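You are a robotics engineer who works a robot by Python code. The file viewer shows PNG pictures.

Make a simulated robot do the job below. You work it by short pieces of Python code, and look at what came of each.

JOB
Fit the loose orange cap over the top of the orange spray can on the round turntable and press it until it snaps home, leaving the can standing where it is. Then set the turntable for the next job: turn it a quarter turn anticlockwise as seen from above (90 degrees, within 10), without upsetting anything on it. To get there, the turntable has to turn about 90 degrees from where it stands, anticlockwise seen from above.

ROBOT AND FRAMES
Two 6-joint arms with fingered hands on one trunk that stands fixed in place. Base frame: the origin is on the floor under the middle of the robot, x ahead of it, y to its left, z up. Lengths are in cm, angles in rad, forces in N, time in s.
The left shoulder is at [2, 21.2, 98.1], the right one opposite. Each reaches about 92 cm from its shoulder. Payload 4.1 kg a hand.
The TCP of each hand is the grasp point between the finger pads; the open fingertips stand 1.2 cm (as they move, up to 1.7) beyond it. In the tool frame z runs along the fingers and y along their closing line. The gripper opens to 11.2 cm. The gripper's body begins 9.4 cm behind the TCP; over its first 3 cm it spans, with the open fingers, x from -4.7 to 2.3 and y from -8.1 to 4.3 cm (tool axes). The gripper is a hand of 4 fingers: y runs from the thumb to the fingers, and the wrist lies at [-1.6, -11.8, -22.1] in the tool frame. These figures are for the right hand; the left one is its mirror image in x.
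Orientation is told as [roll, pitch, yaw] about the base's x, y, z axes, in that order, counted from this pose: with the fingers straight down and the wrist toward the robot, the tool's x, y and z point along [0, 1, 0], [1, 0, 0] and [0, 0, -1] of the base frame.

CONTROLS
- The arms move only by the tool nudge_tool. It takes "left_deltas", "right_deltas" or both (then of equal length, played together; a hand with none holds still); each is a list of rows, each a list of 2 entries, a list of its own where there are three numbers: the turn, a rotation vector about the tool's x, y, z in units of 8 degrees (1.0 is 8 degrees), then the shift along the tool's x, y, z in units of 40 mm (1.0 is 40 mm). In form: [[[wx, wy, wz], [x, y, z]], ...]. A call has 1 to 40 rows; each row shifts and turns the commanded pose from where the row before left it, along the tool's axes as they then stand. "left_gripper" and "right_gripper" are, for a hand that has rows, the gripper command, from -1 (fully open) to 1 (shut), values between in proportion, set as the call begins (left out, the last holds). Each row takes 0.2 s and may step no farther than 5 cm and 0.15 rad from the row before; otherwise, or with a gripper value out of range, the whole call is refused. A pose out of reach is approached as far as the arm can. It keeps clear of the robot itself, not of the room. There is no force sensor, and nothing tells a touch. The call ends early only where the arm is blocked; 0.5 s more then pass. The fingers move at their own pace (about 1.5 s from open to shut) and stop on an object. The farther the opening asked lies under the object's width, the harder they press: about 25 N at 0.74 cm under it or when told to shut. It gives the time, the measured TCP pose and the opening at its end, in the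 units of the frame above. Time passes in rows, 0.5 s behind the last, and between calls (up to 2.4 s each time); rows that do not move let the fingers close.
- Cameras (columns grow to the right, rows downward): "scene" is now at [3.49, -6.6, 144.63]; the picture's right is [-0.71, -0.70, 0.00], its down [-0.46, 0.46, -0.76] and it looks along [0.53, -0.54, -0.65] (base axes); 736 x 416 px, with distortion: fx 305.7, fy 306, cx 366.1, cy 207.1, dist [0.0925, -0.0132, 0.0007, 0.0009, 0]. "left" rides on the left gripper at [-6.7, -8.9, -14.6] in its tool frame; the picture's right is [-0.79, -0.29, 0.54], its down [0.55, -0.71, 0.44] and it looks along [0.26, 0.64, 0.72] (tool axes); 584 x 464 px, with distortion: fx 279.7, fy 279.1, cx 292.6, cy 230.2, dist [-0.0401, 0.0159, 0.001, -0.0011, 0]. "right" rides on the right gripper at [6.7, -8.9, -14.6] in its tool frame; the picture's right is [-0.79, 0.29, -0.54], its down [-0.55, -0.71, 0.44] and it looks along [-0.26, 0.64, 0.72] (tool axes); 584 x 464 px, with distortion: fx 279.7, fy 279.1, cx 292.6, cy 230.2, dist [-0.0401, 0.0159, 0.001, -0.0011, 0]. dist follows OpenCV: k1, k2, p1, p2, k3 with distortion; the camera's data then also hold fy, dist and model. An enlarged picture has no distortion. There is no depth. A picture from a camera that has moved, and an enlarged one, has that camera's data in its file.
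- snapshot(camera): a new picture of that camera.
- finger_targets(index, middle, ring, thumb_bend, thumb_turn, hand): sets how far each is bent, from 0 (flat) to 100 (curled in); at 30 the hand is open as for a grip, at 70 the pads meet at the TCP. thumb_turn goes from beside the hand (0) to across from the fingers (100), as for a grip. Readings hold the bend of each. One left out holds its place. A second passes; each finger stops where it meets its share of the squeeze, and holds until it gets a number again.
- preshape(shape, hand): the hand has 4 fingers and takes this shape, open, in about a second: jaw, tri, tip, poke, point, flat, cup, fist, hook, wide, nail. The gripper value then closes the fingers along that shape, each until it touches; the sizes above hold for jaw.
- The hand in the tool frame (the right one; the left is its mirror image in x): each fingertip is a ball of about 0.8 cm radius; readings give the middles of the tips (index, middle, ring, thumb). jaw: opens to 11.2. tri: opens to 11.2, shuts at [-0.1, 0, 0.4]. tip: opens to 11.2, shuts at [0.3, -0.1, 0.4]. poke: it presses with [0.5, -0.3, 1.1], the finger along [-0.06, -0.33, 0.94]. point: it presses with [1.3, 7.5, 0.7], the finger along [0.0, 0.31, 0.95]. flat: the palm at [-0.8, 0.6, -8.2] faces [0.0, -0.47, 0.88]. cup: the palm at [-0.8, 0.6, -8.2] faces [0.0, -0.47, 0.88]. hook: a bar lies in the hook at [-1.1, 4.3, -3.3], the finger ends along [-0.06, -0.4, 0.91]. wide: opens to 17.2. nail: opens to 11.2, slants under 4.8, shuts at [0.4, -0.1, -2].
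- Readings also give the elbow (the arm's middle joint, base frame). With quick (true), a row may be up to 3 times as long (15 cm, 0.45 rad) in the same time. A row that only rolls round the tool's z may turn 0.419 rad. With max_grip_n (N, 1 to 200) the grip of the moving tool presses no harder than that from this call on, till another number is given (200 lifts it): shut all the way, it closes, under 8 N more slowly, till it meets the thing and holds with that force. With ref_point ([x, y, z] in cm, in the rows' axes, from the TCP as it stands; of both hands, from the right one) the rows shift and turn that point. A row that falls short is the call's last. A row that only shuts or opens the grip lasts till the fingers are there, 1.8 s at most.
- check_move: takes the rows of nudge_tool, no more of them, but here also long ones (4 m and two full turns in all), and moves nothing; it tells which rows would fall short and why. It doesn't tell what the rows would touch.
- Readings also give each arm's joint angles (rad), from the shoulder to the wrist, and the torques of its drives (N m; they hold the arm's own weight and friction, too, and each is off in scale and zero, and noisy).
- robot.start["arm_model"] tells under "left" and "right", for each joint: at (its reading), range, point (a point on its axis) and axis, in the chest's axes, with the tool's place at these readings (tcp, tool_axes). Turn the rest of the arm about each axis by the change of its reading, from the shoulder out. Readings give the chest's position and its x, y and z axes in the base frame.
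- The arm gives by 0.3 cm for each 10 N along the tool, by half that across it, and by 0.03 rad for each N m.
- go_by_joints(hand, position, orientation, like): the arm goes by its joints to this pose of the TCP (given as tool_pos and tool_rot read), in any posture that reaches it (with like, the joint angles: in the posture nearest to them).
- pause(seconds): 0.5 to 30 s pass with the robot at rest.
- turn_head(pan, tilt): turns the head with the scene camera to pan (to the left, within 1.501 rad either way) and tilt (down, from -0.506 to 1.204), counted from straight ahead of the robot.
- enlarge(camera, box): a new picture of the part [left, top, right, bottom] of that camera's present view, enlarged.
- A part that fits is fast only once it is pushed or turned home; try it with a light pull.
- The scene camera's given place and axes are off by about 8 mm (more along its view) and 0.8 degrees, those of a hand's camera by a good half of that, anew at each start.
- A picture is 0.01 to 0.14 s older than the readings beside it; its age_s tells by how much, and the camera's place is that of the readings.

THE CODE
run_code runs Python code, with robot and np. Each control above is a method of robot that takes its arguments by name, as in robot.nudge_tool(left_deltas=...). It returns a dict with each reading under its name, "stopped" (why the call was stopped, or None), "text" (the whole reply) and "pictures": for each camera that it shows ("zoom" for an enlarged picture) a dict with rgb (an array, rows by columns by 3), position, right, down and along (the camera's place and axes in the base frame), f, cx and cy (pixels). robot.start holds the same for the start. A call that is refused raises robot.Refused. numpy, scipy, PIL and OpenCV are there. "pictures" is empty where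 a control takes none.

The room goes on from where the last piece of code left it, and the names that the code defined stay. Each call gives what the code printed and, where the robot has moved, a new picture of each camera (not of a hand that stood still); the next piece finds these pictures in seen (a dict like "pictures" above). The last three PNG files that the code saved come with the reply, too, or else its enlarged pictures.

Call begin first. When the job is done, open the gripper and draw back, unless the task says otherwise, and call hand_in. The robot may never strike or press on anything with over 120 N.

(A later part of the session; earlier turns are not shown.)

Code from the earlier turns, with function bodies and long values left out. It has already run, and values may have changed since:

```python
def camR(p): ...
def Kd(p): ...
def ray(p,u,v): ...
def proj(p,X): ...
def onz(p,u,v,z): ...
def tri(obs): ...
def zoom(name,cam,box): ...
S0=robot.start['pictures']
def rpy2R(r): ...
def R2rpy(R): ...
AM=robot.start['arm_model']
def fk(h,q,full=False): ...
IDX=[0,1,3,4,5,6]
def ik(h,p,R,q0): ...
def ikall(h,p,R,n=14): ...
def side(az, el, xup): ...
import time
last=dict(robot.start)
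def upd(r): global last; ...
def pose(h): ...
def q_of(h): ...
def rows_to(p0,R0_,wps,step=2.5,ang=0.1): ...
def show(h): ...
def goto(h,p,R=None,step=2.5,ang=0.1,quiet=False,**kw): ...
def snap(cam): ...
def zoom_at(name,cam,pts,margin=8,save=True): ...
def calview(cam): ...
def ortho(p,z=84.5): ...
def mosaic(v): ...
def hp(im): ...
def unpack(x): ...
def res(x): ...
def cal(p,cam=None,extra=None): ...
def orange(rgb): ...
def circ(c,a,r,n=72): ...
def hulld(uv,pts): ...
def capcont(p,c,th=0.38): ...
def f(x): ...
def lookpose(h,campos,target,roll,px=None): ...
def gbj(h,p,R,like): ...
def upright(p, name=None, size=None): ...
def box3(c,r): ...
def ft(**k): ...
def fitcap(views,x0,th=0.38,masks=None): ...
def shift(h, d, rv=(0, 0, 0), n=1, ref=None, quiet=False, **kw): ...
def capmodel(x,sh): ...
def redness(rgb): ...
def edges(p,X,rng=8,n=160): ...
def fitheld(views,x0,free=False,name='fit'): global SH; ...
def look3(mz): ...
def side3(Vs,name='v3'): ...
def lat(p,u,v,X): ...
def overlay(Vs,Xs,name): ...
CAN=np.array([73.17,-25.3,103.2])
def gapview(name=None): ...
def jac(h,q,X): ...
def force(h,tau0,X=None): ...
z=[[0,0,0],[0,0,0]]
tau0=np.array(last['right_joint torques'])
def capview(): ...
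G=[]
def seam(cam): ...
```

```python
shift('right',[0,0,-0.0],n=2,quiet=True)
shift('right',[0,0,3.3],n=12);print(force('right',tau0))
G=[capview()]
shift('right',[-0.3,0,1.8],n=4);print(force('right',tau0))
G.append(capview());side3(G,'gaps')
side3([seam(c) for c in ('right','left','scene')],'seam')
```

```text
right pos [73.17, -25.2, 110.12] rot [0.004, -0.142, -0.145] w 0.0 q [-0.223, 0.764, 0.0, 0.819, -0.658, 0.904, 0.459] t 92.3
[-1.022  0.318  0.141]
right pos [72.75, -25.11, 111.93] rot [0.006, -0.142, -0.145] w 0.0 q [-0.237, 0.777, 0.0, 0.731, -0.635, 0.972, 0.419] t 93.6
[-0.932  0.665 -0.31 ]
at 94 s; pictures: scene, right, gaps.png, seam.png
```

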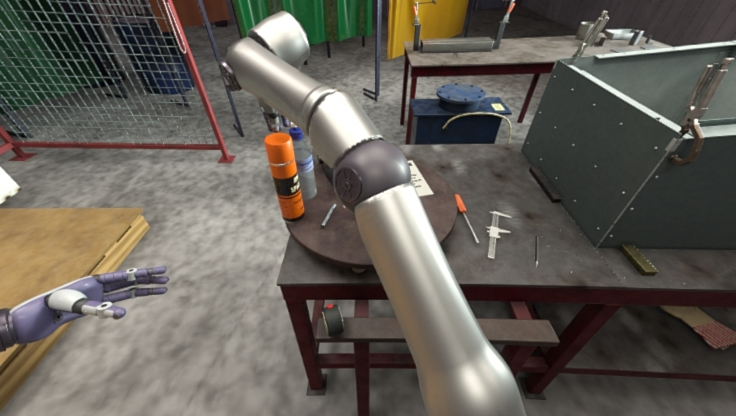

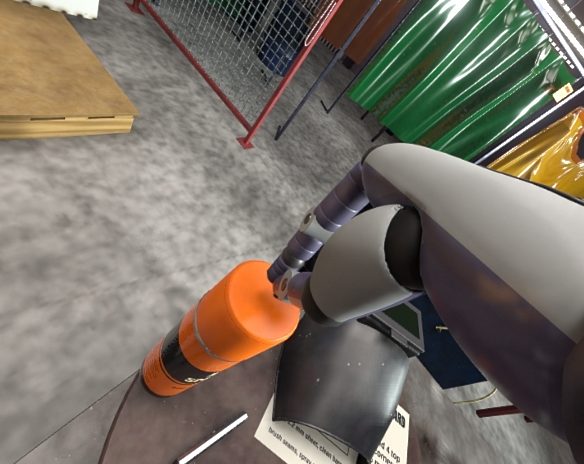

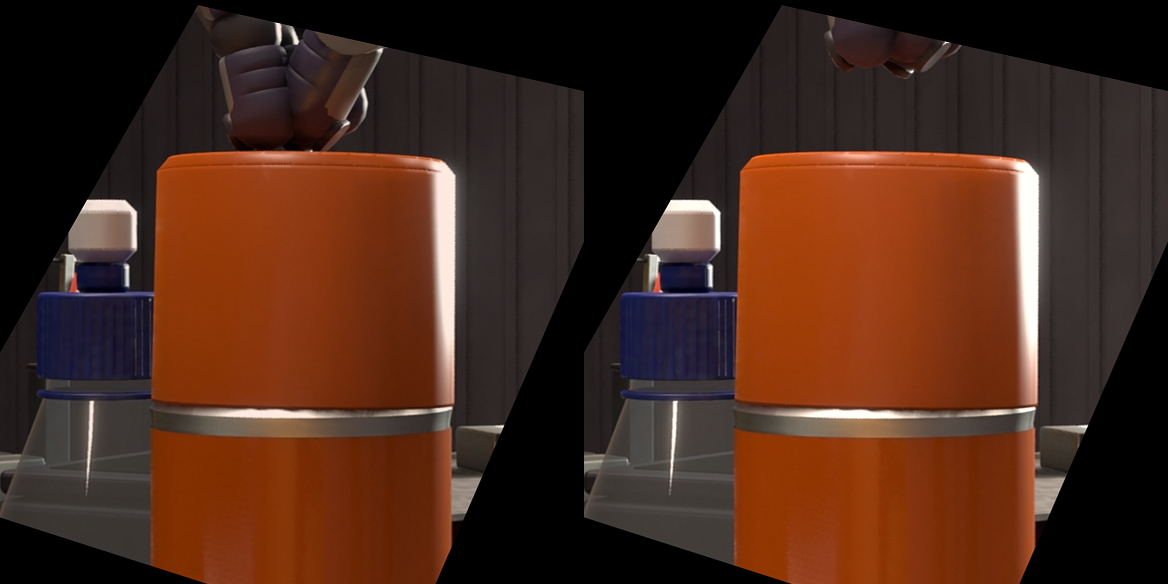

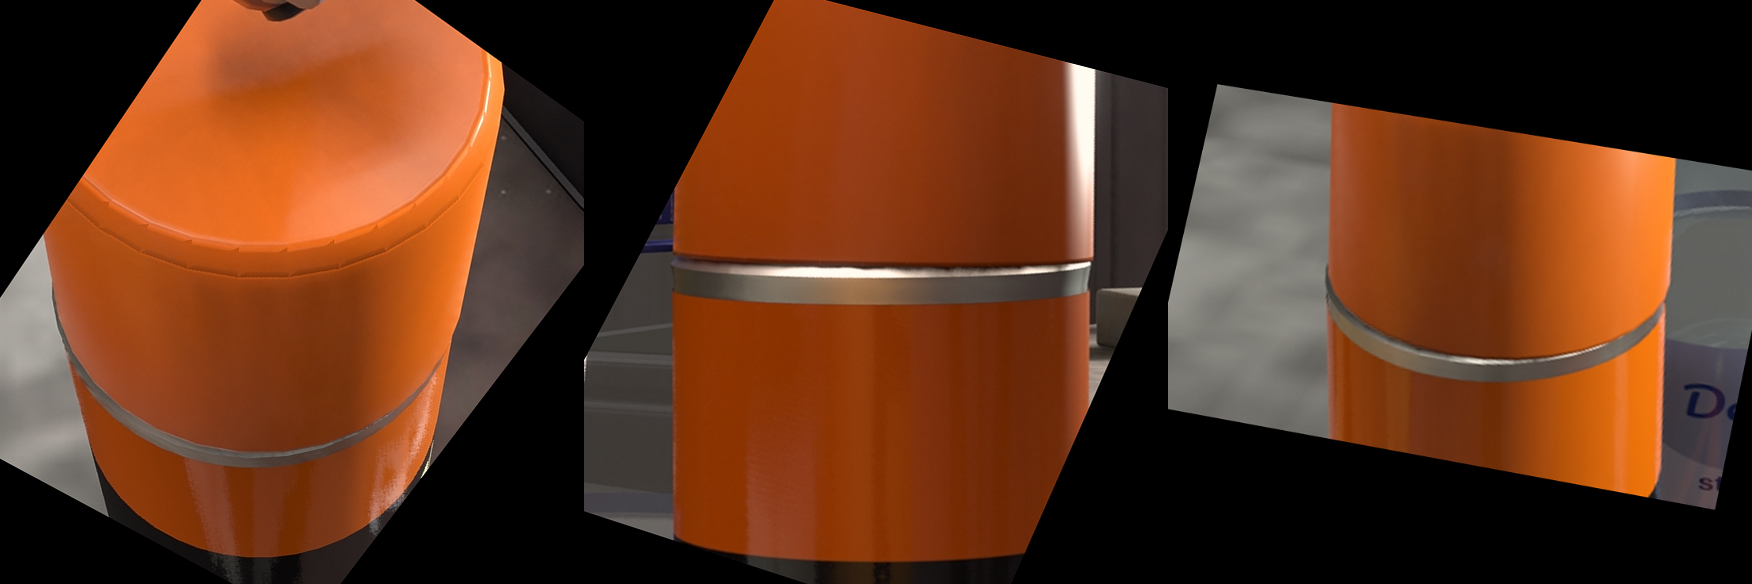

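```python
Rt=rpy2R([0,-np.radians(11),np.radians(8)])
CT0=np.array([73.15,-25.35,106.1])
PT=CT0-Rt@[0.15,0,0.45]
print(PT,ik('right',PT,Rt,q_of('right')),ik('right',PT+[0,0,5],Rt,q_of('right')))
goto('right',PT+[-0.5,0,5.5],Rt,ang=0.06)
upd(robot.nudge_tool(right_deltas=[z]*3,right_gripper=-0.62,max_grip_n=14));upd(robot.pause(seconds=1.5))
print(last['right_fingertips'],last['right_width'],last['right_bend'])
goto('right',PT+[0,0,3.5],Rt,step=1)
Vs=look3(105);side3(Vs)
```

```text
[ 73.086 -25.51  106.542] (array([-0.14 ,  0.702,  0.   ,  0.974, -0.38 ,  0.682,  0.044]), np.float64(2.3638711527872705e-14)) (array([-0.172,  0.763,  0.   ,  0.673, -0.329,  0.918, -0.029]), np.float64(4.189927649339689e-14))
right pos [72.65, -25.58, 111.97] rot [-0.006, -0.195, 0.144] w 0.0 q [-0.175, 0.738, 0.0, 0.717, -0.337, 0.899, -0.024] t 95.0
  err [ 0.064 -0.07  -0.072] [-0.31  -0.219  0.184]
[[1.03, 5.2, 0.49], [-1.04, 5.34, 0.41], [-3.29, 5.28, -0.06], [0.08, -5.48, 0.26]] 9.23 [38.0, 37.0, 38.0, 37.0, 98.0]
right pos [73.01, -25.38, 109.95] rot [0.001, -0.188, 0.141] w 9.23 q [-0.162, 0.737, 0.0, 0.784, -0.339, 0.84, -0.009] t 98.7
  err [-0.076  0.13  -0.092] [0.024 0.234 0.09 ]
at 99 s; pictures: scene, right, v3.png
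```

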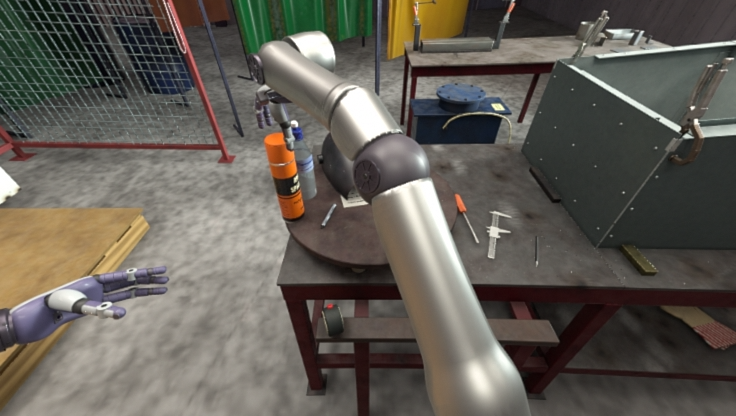

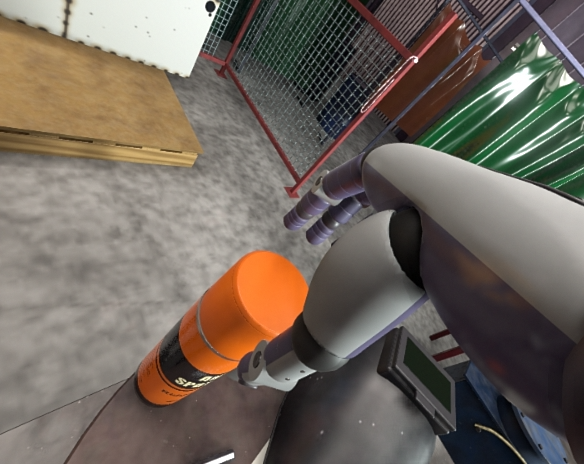

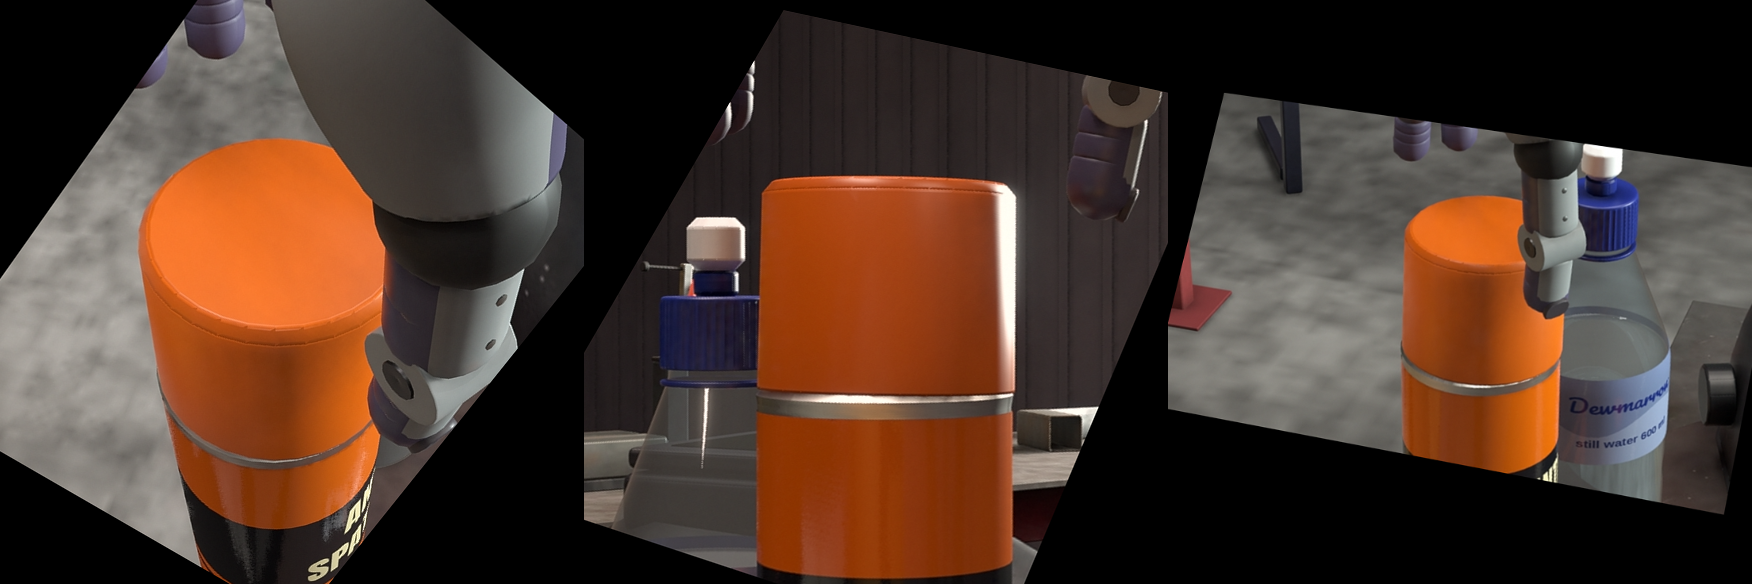

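```python
goto('right',PT+[0.05,0,0],Rt,step=0.7)
tau0=np.array(last['right_joint torques'])
def fullview():
    B=np.vstack([circ(CAN+[0,0,6.5],[0,0,1],3.6,12),circ(CAN-[0,0,21],[0,0,1],3.6,12)])
    return upright(cal(zoom_at('g','left',B,margin=1,save=False)))
def baseview():
    B=np.vstack([circ(CAN-[0,0,17.5],[0,0,1],4,12),circ(CAN-[0,0,21.5],[0,0,1],4,12)])
    return upright(cal(zoom_at('g','left',B,margin=1,save=False)))
upd(robot.nudge_tool(right_deltas=[z]*2,right_gripper=-0.3));print(last['right_fingertips'],last['right_width'])
upd(robot.nudge_tool(right_deltas=[z]*5,right_gripper=0.0,max_grip_n=14));upd(robot.pause(seconds=1));print(last['right_fingertips'],last['right_width'],force('right',tau0))
G=[capview()];Bv=[baseview()]
for dz in (0.3,0.3):
    shift('right',[0,0,dz],n=2);print(last['right_fingertips'],last['right_width'],force('right',tau0));G.append(capview());Bv.append(baseview())
side3(G,'gaps');side3(Bv,'base')
```

```text
right pos [73.31, -25.62, 106.59] rot [0.001, -0.188, 0.141] w 9.23 q [-0.138, 0.716, 0.0, 0.939, -0.363, 0.705, 0.024] t 100.1
  err [ 0.174 -0.11   0.048] [0.024 0.234 0.09 ]
[[1.01, 4.38, 0.47], [-1.11, 4.42, 0.51], [-3.16, 4.41, 0.04], [0.01, -4.68, 0.33]] 7.29
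[[1.07, 4.05, 0.58], [-1.13, 3.83, 0.43], [-3.11, 3.39, -0.01], [0.07, -4.16, 0.3]] 6.48 [ 0.217  0.12  -0.656]
right pos [73.34, -25.56, 106.69] rot [0.001, -0.194, 0.143] w 6.48 q [-0.138, 0.714, 0.0, 0.944, -0.363, 0.696, 0.026] t 105.4
[[1.07, 4.05, 0.58], [-1.13, 3.83, 0.43], [-3.11, 3.39, -0.01], [0.02, -4.21, 0.39]] 6.48 [-0.186  0.022  4.698]
right pos [73.17, -25.52, 107.11] rot [0.001, -0.198, 0.141] w 6.48 q [-0.141, 0.712, 0.0, 0.935, -0.363, 0.703, 0.024] t 106.2
[[1.07, 4.05, 0.58], [-1.13, 3.83, 0.43], [-3.11, 3.39, -0.01], [0.02, -4.21, 0.39]] 6.48 [-0.366  0.315  4.59 ]
at 106 s; pictures: scene, right, gaps.png, base.png
```

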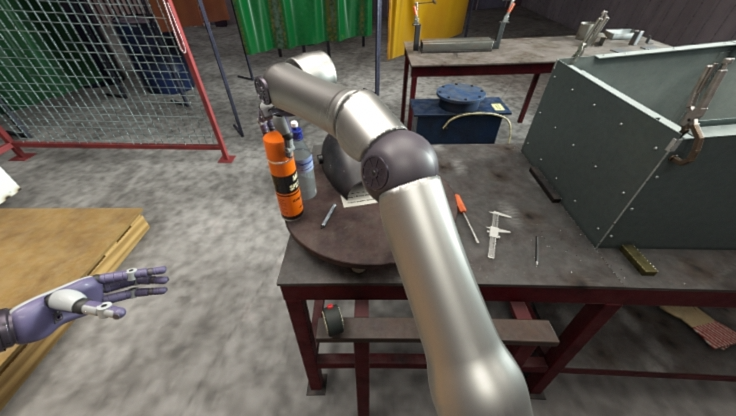

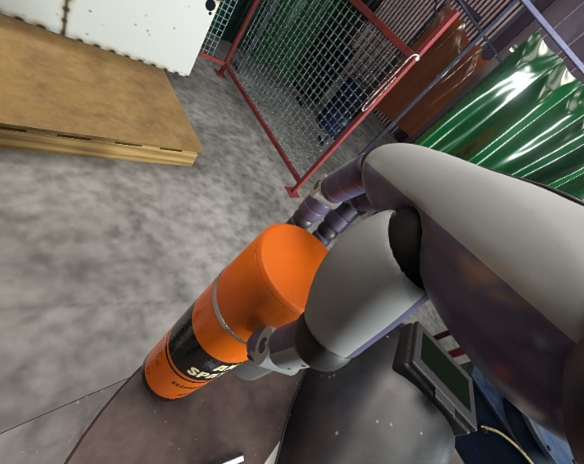

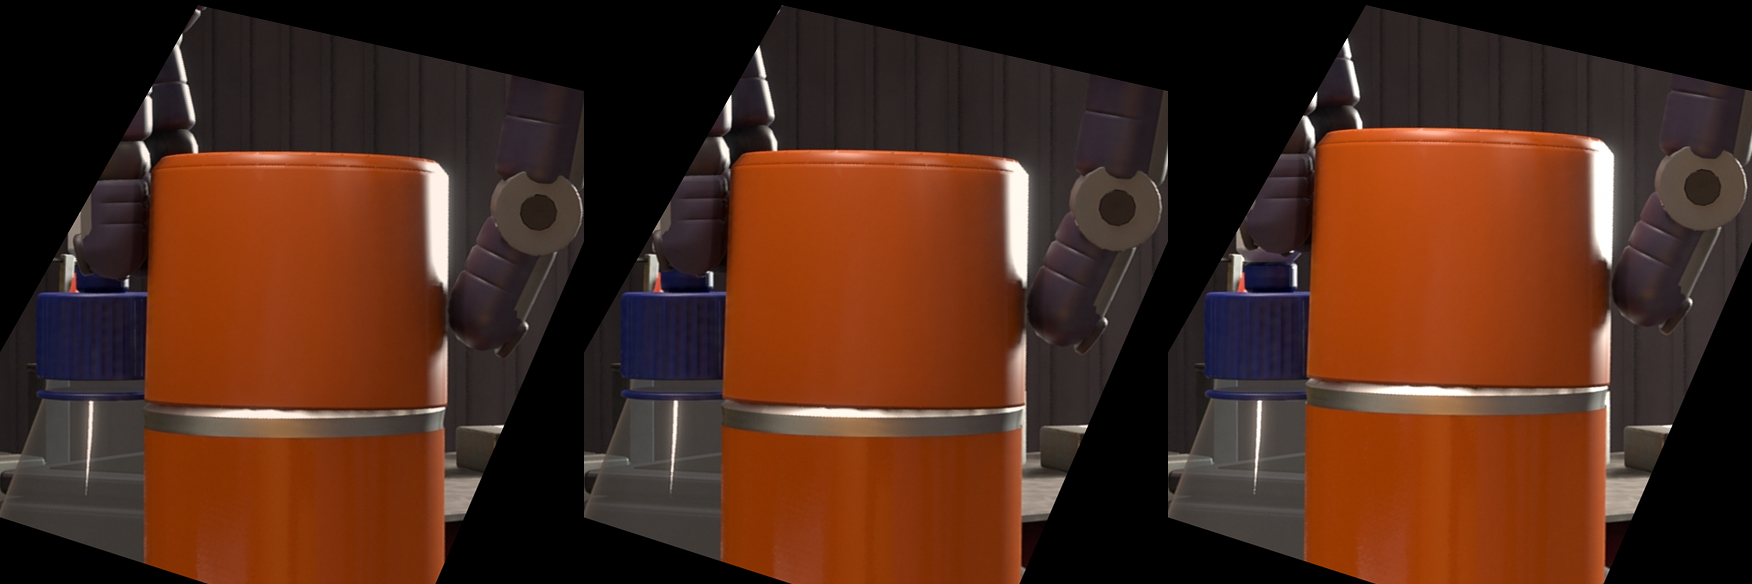

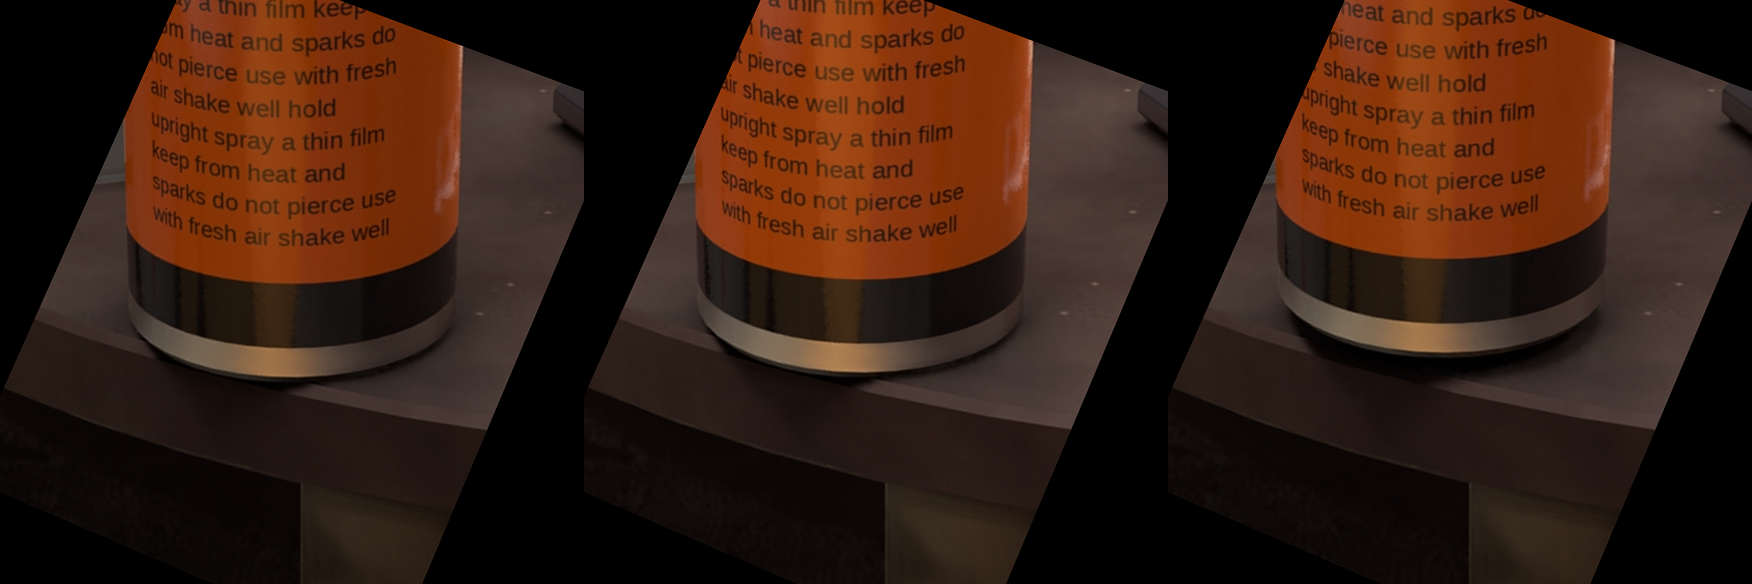

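```python
B=np.vstack([circ(CAN+[0,0,6.5],[0,0,1],3.8,12),circ(CAN-[0,0,21],[0,0,1],3.8,12)])
Fv=[upright(cal(zoom_at('g',c,B,margin=1,save=False))) for c in ('right','left','scene')]
overlay(Fv,[circ([73.17,-25.3,zz],[0,0,1],3.29) for zz in (84.3,93.5,103.7)],'ov')
B=np.vstack([circ(CAN-[0,0,16],[0,0,1],4.5,12),circ(CAN-[0,0,21],[0,0,1],4.5,12)])
Bv2=[upright(cal(zoom_at('g',c,B,margin=1,save=False))) for c in ('right','left','scene')]
overlay(Bv2,[circ([73.17,-25.3,zz],[0,0,1],3.29) for zz in (84.3,86)],'ov2')
```

```text
at 106 s; pictures: ov.png, ov2.png
```

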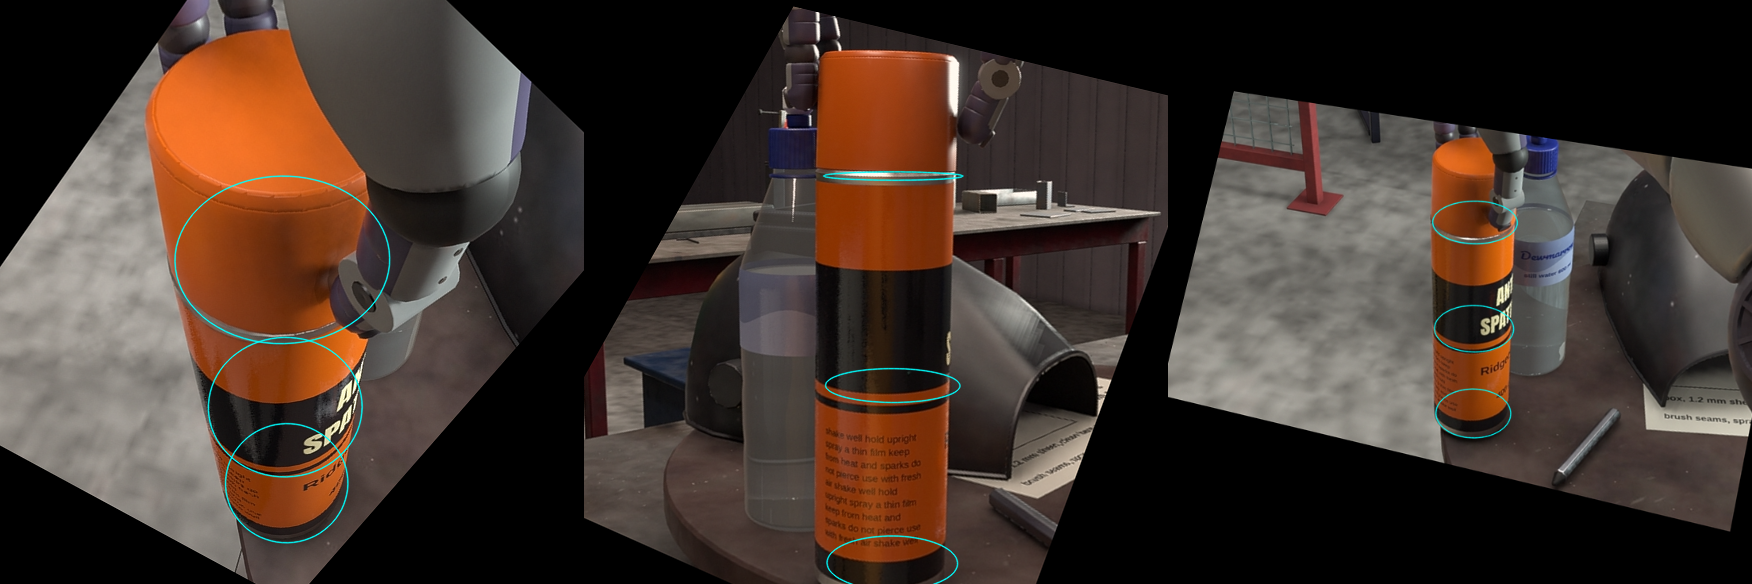

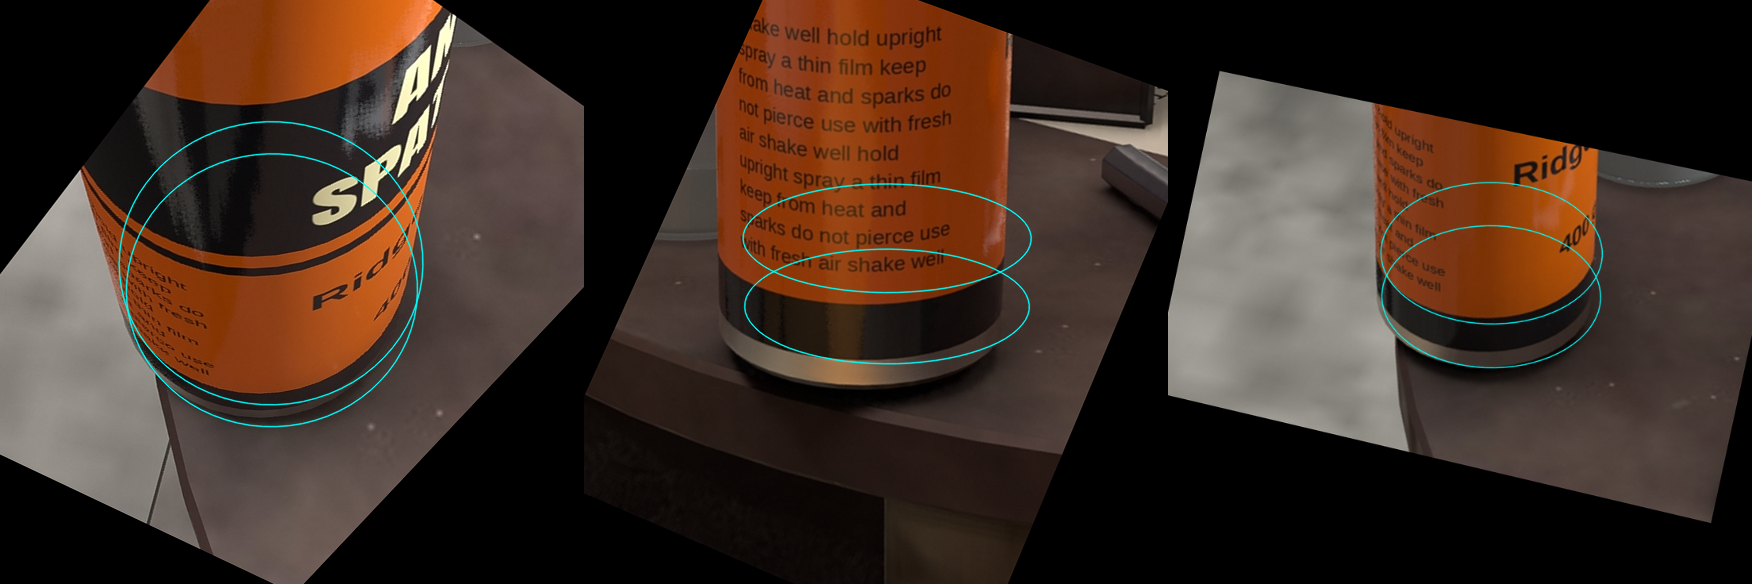

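```python
shift('right',[-0.15,-0.17,0],rv=(0,0.6,0),n=3)
Bv=[Bv[0]]
for dz in (0.4,0.25,0.2,0.15):
    shift('right',[0,0,-dz],n=3);F=force('right',tau0);print(F)
    if F[2]<0.6: break
Bv.append(baseview());side3(Bv,'base')
```

```text
right pos [73.14, -25.8, 107.3] rot [0.002, -0.188, 0.142] w 6.48 q [-0.141, 0.712, 0.0, 0.918, -0.356, 0.731, 0.016] t 107.4
right pos [73.15, -25.65, 106.85] rot [0.002, -0.186, 0.144] w 6.48 q [-0.138, 0.714, 0.0, 0.93, -0.36, 0.717, 0.019] t 108.2
[-0.075 -0.114  4.503]
right pos [73.11, -25.7, 106.66] rot [0.002, -0.186, 0.144] w 6.48 q [-0.136, 0.709, 0.0, 0.946, -0.361, 0.707, 0.023] t 109.1
[-0.35   0.091  3.896]
right pos [73.07, -25.69, 106.62] rot [0.002, -0.188, 0.143] w 6.47 q [-0.136, 0.705, 0.0, 0.956, -0.365, 0.698, 0.026] t 109.9
[-1.153  0.566 -0.598]
at 110 s; pictures: scene, right, base.png
```

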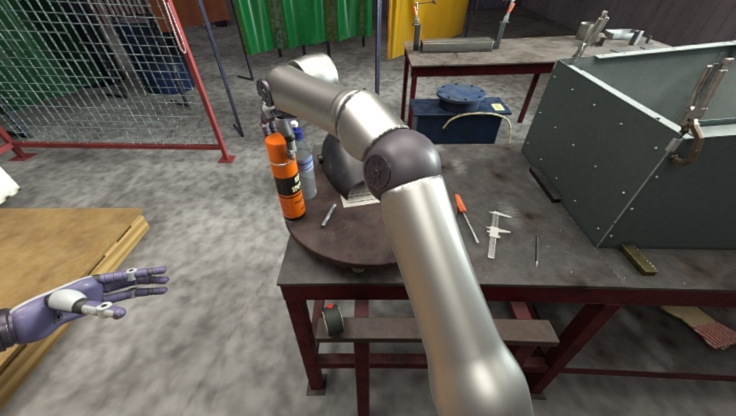

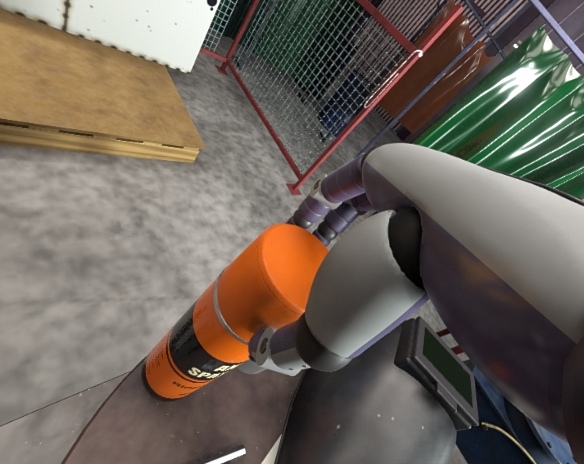

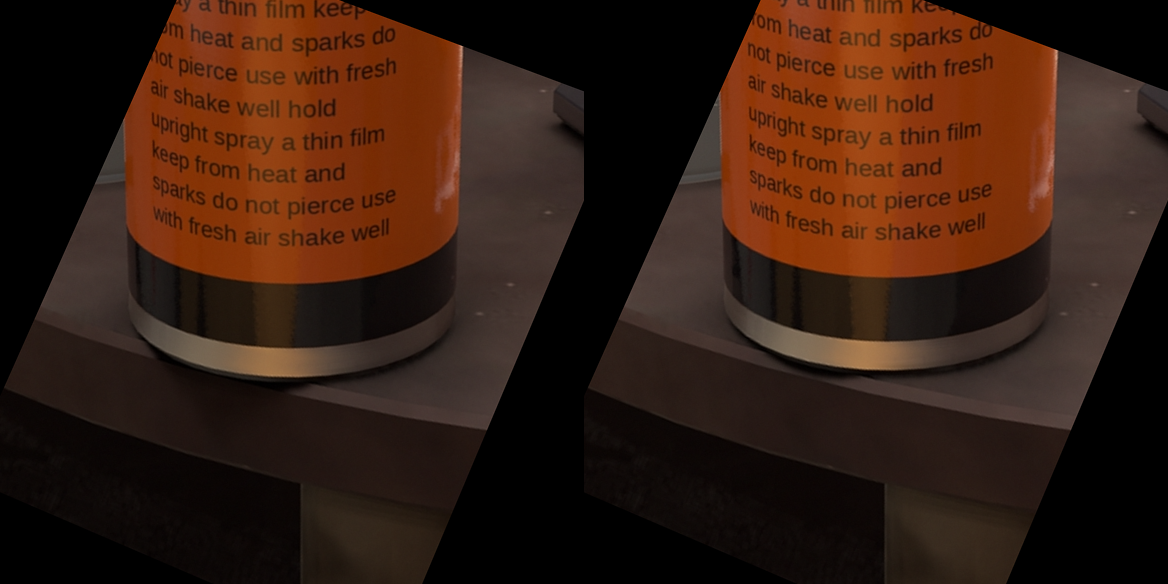

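```python
upd(robot.nudge_tool(right_deltas=[z]*4,right_gripper=-0.65));upd(robot.pause(seconds=1));print(last['right_fingertips'],last['right_width'])
shift('right',[-0.3,0,6],n=6)
goto('right',[58,-33,119],rpy2R([0,-0.2,-0.2]))
goto('right',[44,-46,114],rpy2R([0,0,-0.6]))
calview('scene');calview('right')
U=upright(cal(zoom_at('under','left',np.array([[42,-45,78],[90,-35,78],[68,-22,76],[70,-22,110]]),save=False)),'under')
```

```text
[[1.13, 5.37, 0.54], [-1.11, 5.38, 0.57], [-3.31, 5.35, 0.03], [-0.02, -5.5, 0.31]] 9.41
right pos [72.76, -25.68, 112.32] rot [0.002, -0.187, 0.143] w 9.41 q [-0.175, 0.775, 0.0, 0.611, -0.316, 0.972, -0.049] t 114.6
right pos [58.04, -33.0, 119.1] rot [-0.004, -0.2, -0.201] w 9.41 q [-0.218, 0.213, 0.0, 1.438, -0.785, 0.827, 0.607] t 116.5
  err [0.04 0.   0.1 ] [-0.22   0.045 -0.103]
right pos [43.89, -45.91, 113.81] rot [0.0, 0.002, -0.606] w 9.41 q [0.024, -0.028, 0.0, 1.705, -0.789, 0.962, 0.78] t 118.5
  err [-0.11  0.09 -0.19] [ 0.065  0.094 -0.344]
at 119 s; pictures: scene, right, under.png
```

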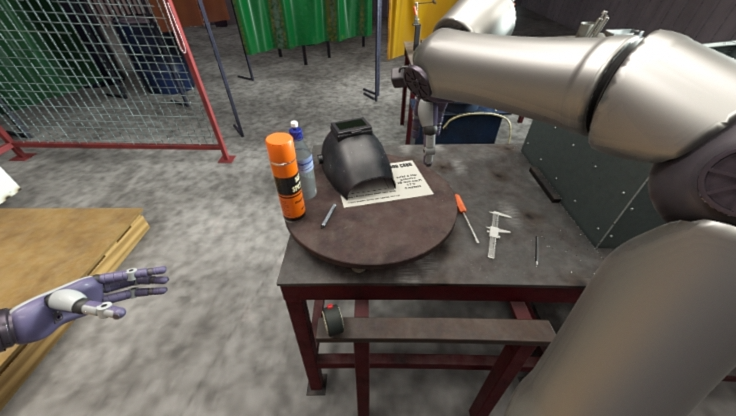

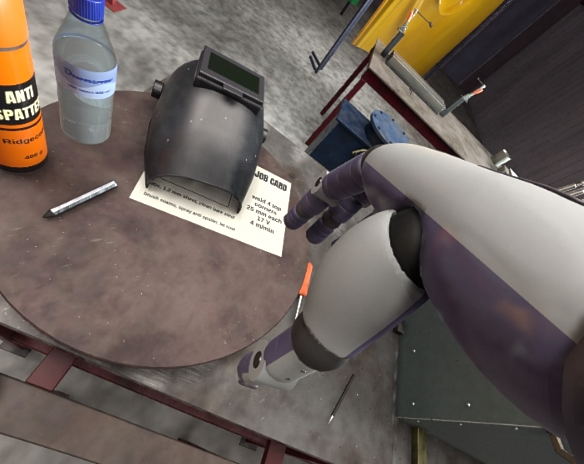

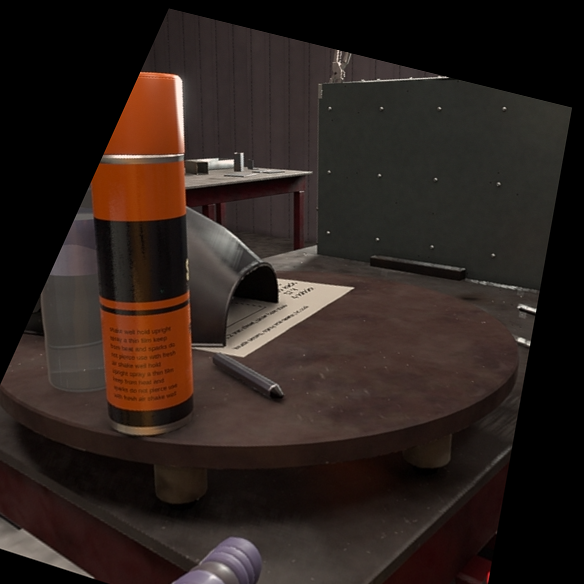

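```python
C=np.array([68.2,-49.25]);RR=23.0;TH0=150
def arcpose(s,zz):
    th=np.radians(TH0+s);az=-65+s*50/90
    return np.array([C[0]+RR*np.cos(th),C[1]+RR*np.sin(th),zz]),rpy2R([0,-np.radians(8),np.radians(az)])
def rot2(X,s):
    a=np.radians(s);return C+np.array([[np.cos(a),-np.sin(a)],[np.sin(a),np.cos(a)]])@(np.array(X)-C)
def segd(a,b,xy,z0=83.5,z1=108.7):
    S=a+np.outer(np.linspace(0,1,30),b-a);return np.sqrt(((S[:,:2]-xy)**2).sum(1)+np.maximum(0,S[:,2]-z1)**2).min()
q=q_of('right')
for s in range(0,101,10):
    p,R=arcpose(s,84.6);q,e=ik('right',p,R,q);T,A_,J=fk('right',q,True);can=rot2([73.1,-25.6],s)
    print(s,np.round(p,1),np.round(q,2),round(e,2),'can axis to upper/fore/wrist/cam',[round(segd(a,b,can),1) for a,b in((J[1],J[3]),(J[4],J[5]),(J[5],T),(T+A_@[6.7,-8.9,-14.6],J[6]))])
s0=cal(S0['scene'],'scene');print('toolbox',onz(s0,526,216,75),onz(s0,457,140,75))
```

```text
0 [ 48.3 -37.8  84.6] [ 0.07  0.48  0.    2.34 -1.81  1.01  2.63] 0.0 can axis to upper/fore/wrist/cam [np.float64(54.4), np.float64(32.6), np.float64(27.6), np.float64(23.3)]
10 [ 46.6 -41.4  84.6] [ 0.23  0.41  0.    2.4  -2.04  0.92  2.61] 0.0 can axis to upper/fore/wrist/cam [np.float64(53.9), np.float64(31.6), np.float64(27.6), np.float64(22.4)]
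20 [ 45.5 -45.3  84.6] [ 0.4   0.35  0.    2.4  -2.27  0.8   2.58] 0.0 can axis to upper/fore/wrist/cam [np.float64(53.0), np.float64(30.5), np.float64(27.6), np.float64(21.4)]
30 [ 45.2 -49.2  84.6] [ 0.57  0.33  0.    2.34 -2.49  0.65  2.55] 0.0 can axis to upper/fore/wrist/cam [np.float64(50.9), np.float64(29.5), np.float64(27.4), np.float64(20.5)]
40 [ 45.5 -53.2  84.6] [ 0.71  0.33  0.    2.21 -2.71  0.47  2.57] 0.0 can axis to upper/fore/wrist/cam [np.float64(47.9), np.float64(28.4), np.float64(27.0), np.float64(19.5)]
50 [ 46.6 -57.1  84.6] [ 0.78  0.37  0.    2.03 -2.86  0.29  2.58] 0.67 can axis to upper/fore/wrist/cam [np.float64(44.1), np.float64(26.6), np.float64(26.0), np.float64(18.2)]
60 [ 48.3 -60.8  84.6] [ 0.81  0.43  0.    1.83 -2.86  0.11  2.49] 2.0 can axis to upper/fore/wrist/cam [np.float64(39.6), np.float64(24.4), np.float64(24.4), np.float64(16.8)]
70 [ 50.6 -64.   84.6] [ 0.66  0.52  0.    1.63 -0.25  0.03 -0.11] 0.95 can axis to upper/fore/wrist/cam [np.float64(32.6), np.float64(24.4), np.float64(25.8), np.float64(17.9)]
80 [ 53.4 -66.9  84.6] [ 0.67  0.63  0.    1.3   0.14  0.26 -0.57] 0.0 can axis to upper/fore/wrist/cam [np.float64(26.9), np.float64(20.4), np.float64(23.9), np.float64(16.5)]
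90 [ 56.7 -69.2  84.6] [ 0.69  0.77  0.    0.95  0.23  0.51 -0.72] 0.0 can axis to upper/fore/wrist/cam [np.float64(21.4), np.float64(16.3), np.float64(22.7), np.float64(15.9)]
100 [ 60.3 -70.9  84.6] [ 0.69  1.06  0.    0.3   0.22  0.91 -0.72] 0.0 can axis to upper/fore/wrist/cam [np.float64(15.7), np.float64(10.5), np.float64(21.6), np.float64(15.5)]
toolbox [ 19.495 -97.126  75.   ] [  63.271 -125.705   75.   ]
at 119 s; pictures: none, as the robot has not moved
```

```python
def arcpose(s,zz,par):
    th0,rr,a0,a1,tl,ro=par;th=np.radians(th0+s);az=a0+s*(a1-a0)/90
    return np.array([C[0]+rr*np.cos(th),C[1]+rr*np.sin(th),zz]),rpy2R([np.radians(ro),-np.radians(tl),np.radians(az)])
rg=np.array(AM['right']['range'])[IDX]
out=[]
for a0,a1 in ((-20,-20),(0,0),(-40,-40),(-60,-60),(-30,0),(-60,-40),(20,0)):
  for tl,ro in ((0,0),(-8,0),(0,-10),(0,10)):
    par=(148,22.5,a0,a1,tl,ro);q=np.array([0.2,0.4,0,2.2,-1,0.7,1]);Q=[];ok=True;dm=99
    for s in range(0,96,19):
        q,e=ik('right',*arcpose(s,84.6,par),q);Q.append(q);ok&=e<0.05
        T,A_,J=fk('right',q,True);can=rot2([73.1,-25.6],s);dm=min(dm,*[segd(a,b,can) for a,b in((J[1],J[3]),(J[4],J[5]),(J[5],T),(T+A_@[6.7,-8.9,-14.6],J[6]))])
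    Q=np.array(Q)
    if ok: print(par,'q6',np.round(Q[:,5],2),'q5',np.round(Q[:,4],1),'q4min',round(Q[:,3].min(),2),'d',round(dm,1))
```

```text
(148, 22.5, -20, -20, 0, -10) q6 [0.56 0.43 0.26 0.11 0.17 0.49] q5 [-2.2 -2.4 -2.6 -2.4 -1.2 -0.5] q4min 1.02 d 9.7
(148, 22.5, -40, -40, 0, 0) q6 [0.62 0.49 0.34 0.22 0.24 0.5 ] q5 [-2.1 -2.3 -2.3 -2.1 -1.3 -0.6] q4min 1.06 d 9.6
(148, 22.5, -40, -40, -8, 0) q6 [0.53 0.42 0.33 0.33 0.51 0.93] q5 [-1.7 -1.8 -1.6 -1.1 -0.6 -0.4] q4min 0.52 d 7.4
(148, 22.5, -40, -40, 0, -10) q6 [0.78 0.68 0.55 0.43 0.4  0.54] q5 [-1.8 -2.  -2.1 -1.9 -1.6 -1. ] q4min 1.14 d 7.3
(148, 22.5, -60, -60, 0, 0) q6 [0.83 0.73 0.61 0.51 0.49 0.62] q5 [-1.7 -1.9 -1.9 -1.8 -1.5 -1. ] q4min 1.13 d 7.1
(148, 22.5, -60, -60, -8, 0) q6 [0.73 0.63 0.54 0.52 0.61 0.93] q5 [-1.5 -1.6 -1.5 -1.3 -1.  -0.6] q4min 0.65 d 5.9
(148, 22.5, -60, -60, 0, -10) q6 [0.96 0.88 0.78 0.7  0.69 0.81] q5 [-1.5 -1.6 -1.7 -1.6 -1.4 -1.1] q4min 0.99 d 4.2
(148, 22.5, -60, -60, 0, 10) q6 [0.72 0.6  0.45 0.31 0.28 0.43] q5 [-2.  -2.2 -2.3 -2.2 -1.7 -0.9] q4min 1.22 d 9.8
(148, 22.5, -60, -40, 0, 0) q6 [0.83 0.69 0.5  0.33 0.27 0.5 ] q5 [-1.7 -2.  -2.1 -2.  -1.4 -0.6] q4min 1.04 d 9.7
(148, 22.5, -60, -40, -8, 0) q6 [0.73 0.59 0.45 0.39 0.52 0.94] q5 [-1.5 -1.6 -1.6 -1.2 -0.7 -0.4] q4min 0.5 d 7.4
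(148, 22.5, -60, -40, 0, -10) q6 [0.96 0.84 0.69 0.54 0.45 0.53] q5 [-1.5 -1.7 -1.8 -1.8 -1.5 -1. ] q4min 1.14 d 7.5
at 119 s; pictures: none, as the robot has not moved
```

```python
def evalpar(par,q,ss):
    Q=[];dm=99
    for s in ss:
        q,e=ik('right',*arcpose(s,84.6,par),q);Q.append(q)
        if e>0.05: return None
        T,A_,J=fk('right',q,True);can=rot2([73.1,-25.6],s);dm=min(dm,*[segd(a,b,can) for a,b in((J[1],J[3]),(J[4],J[5]),(J[5],T),(T+A_@[6.7,-8.9,-14.6],J[6]))])
    return np.array(Q),dm
t0=time.time()
for th0 in (152,):
 for a0,a1 in ((0,0),(20,10),(40,10),(-20,-10),(40,20)):
  for tl,ro in ((0,0),(0,12),(12,10),(25,0),(35,0)):
    par=(th0,22.5,a0,a1,tl,ro)
    for q in ikall('right',*arcpose(95,84.6,par),4):
        o=evalpar(par,q,range(95,-1,-19))
        if o and np.abs(o[0][:,5]).min()>0.2: Q=o[0][::-1];print(par,'q6',np.round(Q[:,5],2),'q5',np.round(Q[:,4],1),'q7',np.round(Q[[0,-1],6],1),'q4',np.round(Q[[0,-1],3],2),'d',round(o[1],1))
print(time.time()-t0)
```

```text
(152, 22.5, 0, 0, 35, 0) q6 [-1.15 -1.08 -1.   -0.93 -0.86 -0.78] q5 [-0.4 -0.7 -0.9 -1.1 -1.2 -1.4] q7 [-0.3  0.7] q4 [2.53 1.27] d 16.8
(152, 22.5, 20, 10, 25, 0) q6 [0.68 0.77 0.84 0.9  0.95 1.16] q5 [1.6 1.4 1.3 1.1 1.  0.8] q7 [-2.5 -1.3] q4 [1.93 0.07] d 17.8
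(152, 22.5, 20, 10, 35, 0) q6 [0.92 0.98 1.02 1.04 1.04 1.06] q5 [1.7 1.6 1.5 1.4 1.3 1.1] q7 [-2.8 -1.6] q4 [1.97 0.36] d 19.5
(152, 22.5, 40, 10, 25, 0) q6 [0.91 0.97 1.02 1.04 1.03 1.07] q5 [1.1 1.1 1.1 1.  1.  0.8] q7 [-2.2 -1.3] q4 [1.68 0.26] d 18.2
(152, 22.5, 40, 10, 35, 0) q6 [1.08 1.14 1.17 1.16 1.1  1.03] q5 [1.3 1.3 1.2 1.2 1.2 1.1] q7 [-2.4 -1.6] q4 [1.67 0.43] d 19.2
(152, 22.5, -20, -10, 25, 0) q6 [-0.95 -0.86 -0.73 -0.62 -0.53 -0.48] q5 [ 0.4  0.  -0.3 -0.6 -1.  -1.4] q7 [-0.5  0.7] q4 [2.42 1.36] d 14.8
(152, 22.5, -20, -10, 35, 0) q6 [-1.33 -1.22 -1.06 -0.91 -0.78 -0.67] q5 [ 0.2 -0.1 -0.4 -0.6 -0.8 -1.1] q7 [-0.3  0.4] q4 [2.53 1.44] d 14.4
15.329084634780884
at 119 s; pictures: none, as the robot has not moved
```

```python
for par in ((152,22.5,5,-3,25,0),(152,22.5,-5,-5,25,0),(152,22.5,-8,-2,24,0)):
    o=evalpar(par,np.array([0.5,0.5,0,2.3,-0.4,-0.8,-0.3]),range(0,101,20));print(par,None if o is None else (np.round(o[0],2),o[1]))
PAR=(152,22.5,-5,-5,25,0)
p,R=arcpose(0,103,PAR);q0,e=ik('right',*arcpose(0,84.6,PAR),[0.5,0.5,0,2.3,-0.4,-0.8,-0.3])
q=q0
for zz in (88,92,96,100,104):
    q,e=ik('right',*arcpose(0,zz,PAR),q);print(zz,np.round(q,2),round(e,2))
```

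```text
(152, 22.5, 5, -3, 25, 0) (array([[ 0.45,  0.38,  0.  ,  2.44, -0.44, -0.78, -0.24],
       [ 0.68,  0.35,  0.  ,  2.38, -0.74, -0.77, -0.09],
       [ 0.84,  0.4 ,  0.  ,  2.19, -1.01, -0.73,  0.12],
       [ 0.91,  0.51,  0.  ,  1.92, -1.22, -0.69,  0.36],
       [ 0.91,  0.66,  0.  ,  1.57, -1.42, -0.63,  0.65],
       [ 0.88,  0.87,  0.  ,  1.12, -1.72, -0.58,  1.06]]), np.float64(14.871913275229781))
(152, 22.5, -5, -5, 25, 0) (array([[ 0.34,  0.39,  0.  ,  2.45, -0.09, -0.84, -0.35],
       [ 0.59,  0.35,  0.  ,  2.41, -0.43, -0.79, -0.21],
       [ 0.78,  0.39,  0.  ,  2.23, -0.75, -0.72, -0.  ],
       [ 0.87,  0.49,  0.  ,  1.96, -1.03, -0.65,  0.26],
       [ 0.89,  0.65,  0.  ,  1.61, -1.3 , -0.59,  0.57],
       [ 0.88,  0.86,  0.  ,  1.15, -1.68, -0.56,  1.03]]), np.float64(14.650314352233059))
(152, 22.5, -8, -2, 24, 0) (array([[ 0.3 ,  0.39,  0.  ,  2.43,  0.02, -0.83, -0.39],
       [ 0.56,  0.34,  0.  ,  2.4 , -0.36, -0.76, -0.24],
       [ 0.77,  0.38,  0.  ,  2.23, -0.74, -0.69,  0.  ],
       [ 0.87,  0.49,  0.  ,  1.95, -1.09, -0.64,  0.3 ],
       [ 0.91,  0.66,  0.  ,  1.57, -1.43, -0.6 ,  0.67],
       [ 0.9 ,  0.91,  0.  ,  1.03, -1.87, -0.64,  1.19]]), np.float64(15.445435230125561))
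88 [ 0.3   0.29  0.    2.43 -0.05 -0.72 -0.36] 0.0
92 [ 0.25  0.18  0.    2.38  0.01 -0.56 -0.39] 0.0
96 [ 0.21  0.09  0.    2.31  0.12 -0.4  -0.48] 0.0
100 [ 0.17  0.01  0.    2.18  0.39 -0.2  -0.73] 0.0
104 [ 0.23 -0.04  0.    2.02  0.99 -0.01 -1.37] 1.01
at 119 s; pictures: none, as the robot has not moved
```

```python
PAR=(152,22.5,0,-3,25,0)
upd(robot.nudge_tool(right_deltas=[z]*2,right_gripper=1,max_grip_n=25))
pp=np.array([46,-42,98.]);Rq=rpy2R([0,-np.radians(35),0]);qb,e=ik('right',pp,Rq,[0.3,0.1,0,2.3,-0.2,-0.6,-0.3]);print(qb,e)
qa=q_of('right');ok=e<0.05
for s in np.linspace(0,1,7):
    T,A_,J=fk('right',qa*(1-s)+qb*s,True);print(np.round(T),np.round(A_[:,2],1),np.round(J[5]));ok&=T[0]<56 and T[2]>95
if ok:
    gbj('right',pp,Rq,qb);upd(robot.pause(seconds=1))
    p,R=arcpose(0,87,PAR);goto('right',p,R,step=1.5,ang=0.05);print(last['right_fingertips'],np.array(last['right_fingertips'])@R.T)
    HV=upright(cal(zoom_at('hv','left',np.vstack([box3(p+[-6,0,3],13)]),save=False)),'hv')
```

```text
[ 0.478  0.039  0.     2.479 -0.554 -0.712 -0.04 ] 2.513916120235592e-14
[ 44. -46. 114.] [-0.  0. -1.] [ 33. -41. 136.]
[ 46. -45. 110.] [ 0.1  0.  -1. ] [ 34. -42. 131.]
[ 48. -44. 106.] [ 0.1  0.  -1. ] [ 33. -42. 126.]
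[ 48. -43. 103.] [ 0.2  0.  -1. ] [ 32. -43. 121.]
[ 48. -42. 100.] [ 0.3  0.  -0.9] [ 30. -44. 117.]
[ 48. -42.  99.] [ 0.5  0.  -0.9] [ 27. -44. 113.]
[ 46. -42.  98.] [ 0.6  0.  -0.8] [ 24. -44. 109.]
right pos [46.02, -42.04, 98.02] rot [-0.002, -0.61, -0.004] w 0.0 q [0.478, 0.04, 0.0, 2.48, -0.55, -0.714, -0.042] t 125.0
right pos [48.16, -38.76, 87.0] rot [-0.004, -0.436, 0.002] w 0.0 q [0.368, 0.314, 0.0, 2.438, -0.251, -0.735, -0.291] t 128.0
  err [-0.174 -0.073  0.   ] [-0.208  0.019  0.018]
[[0.64, 0.46, 0.43], [-1.11, 0.25, 0.22], [-2.88, 0.49, 0.01], [0.02, -0.4, 0.2]] [[ 0.599  0.64  -0.195]
 [ 0.32  -1.11  -0.094]
 [ 0.448 -2.88   0.198]
 [-0.278  0.02  -0.35 ]]
at 128 s; pictures: scene, right, hv.png
```

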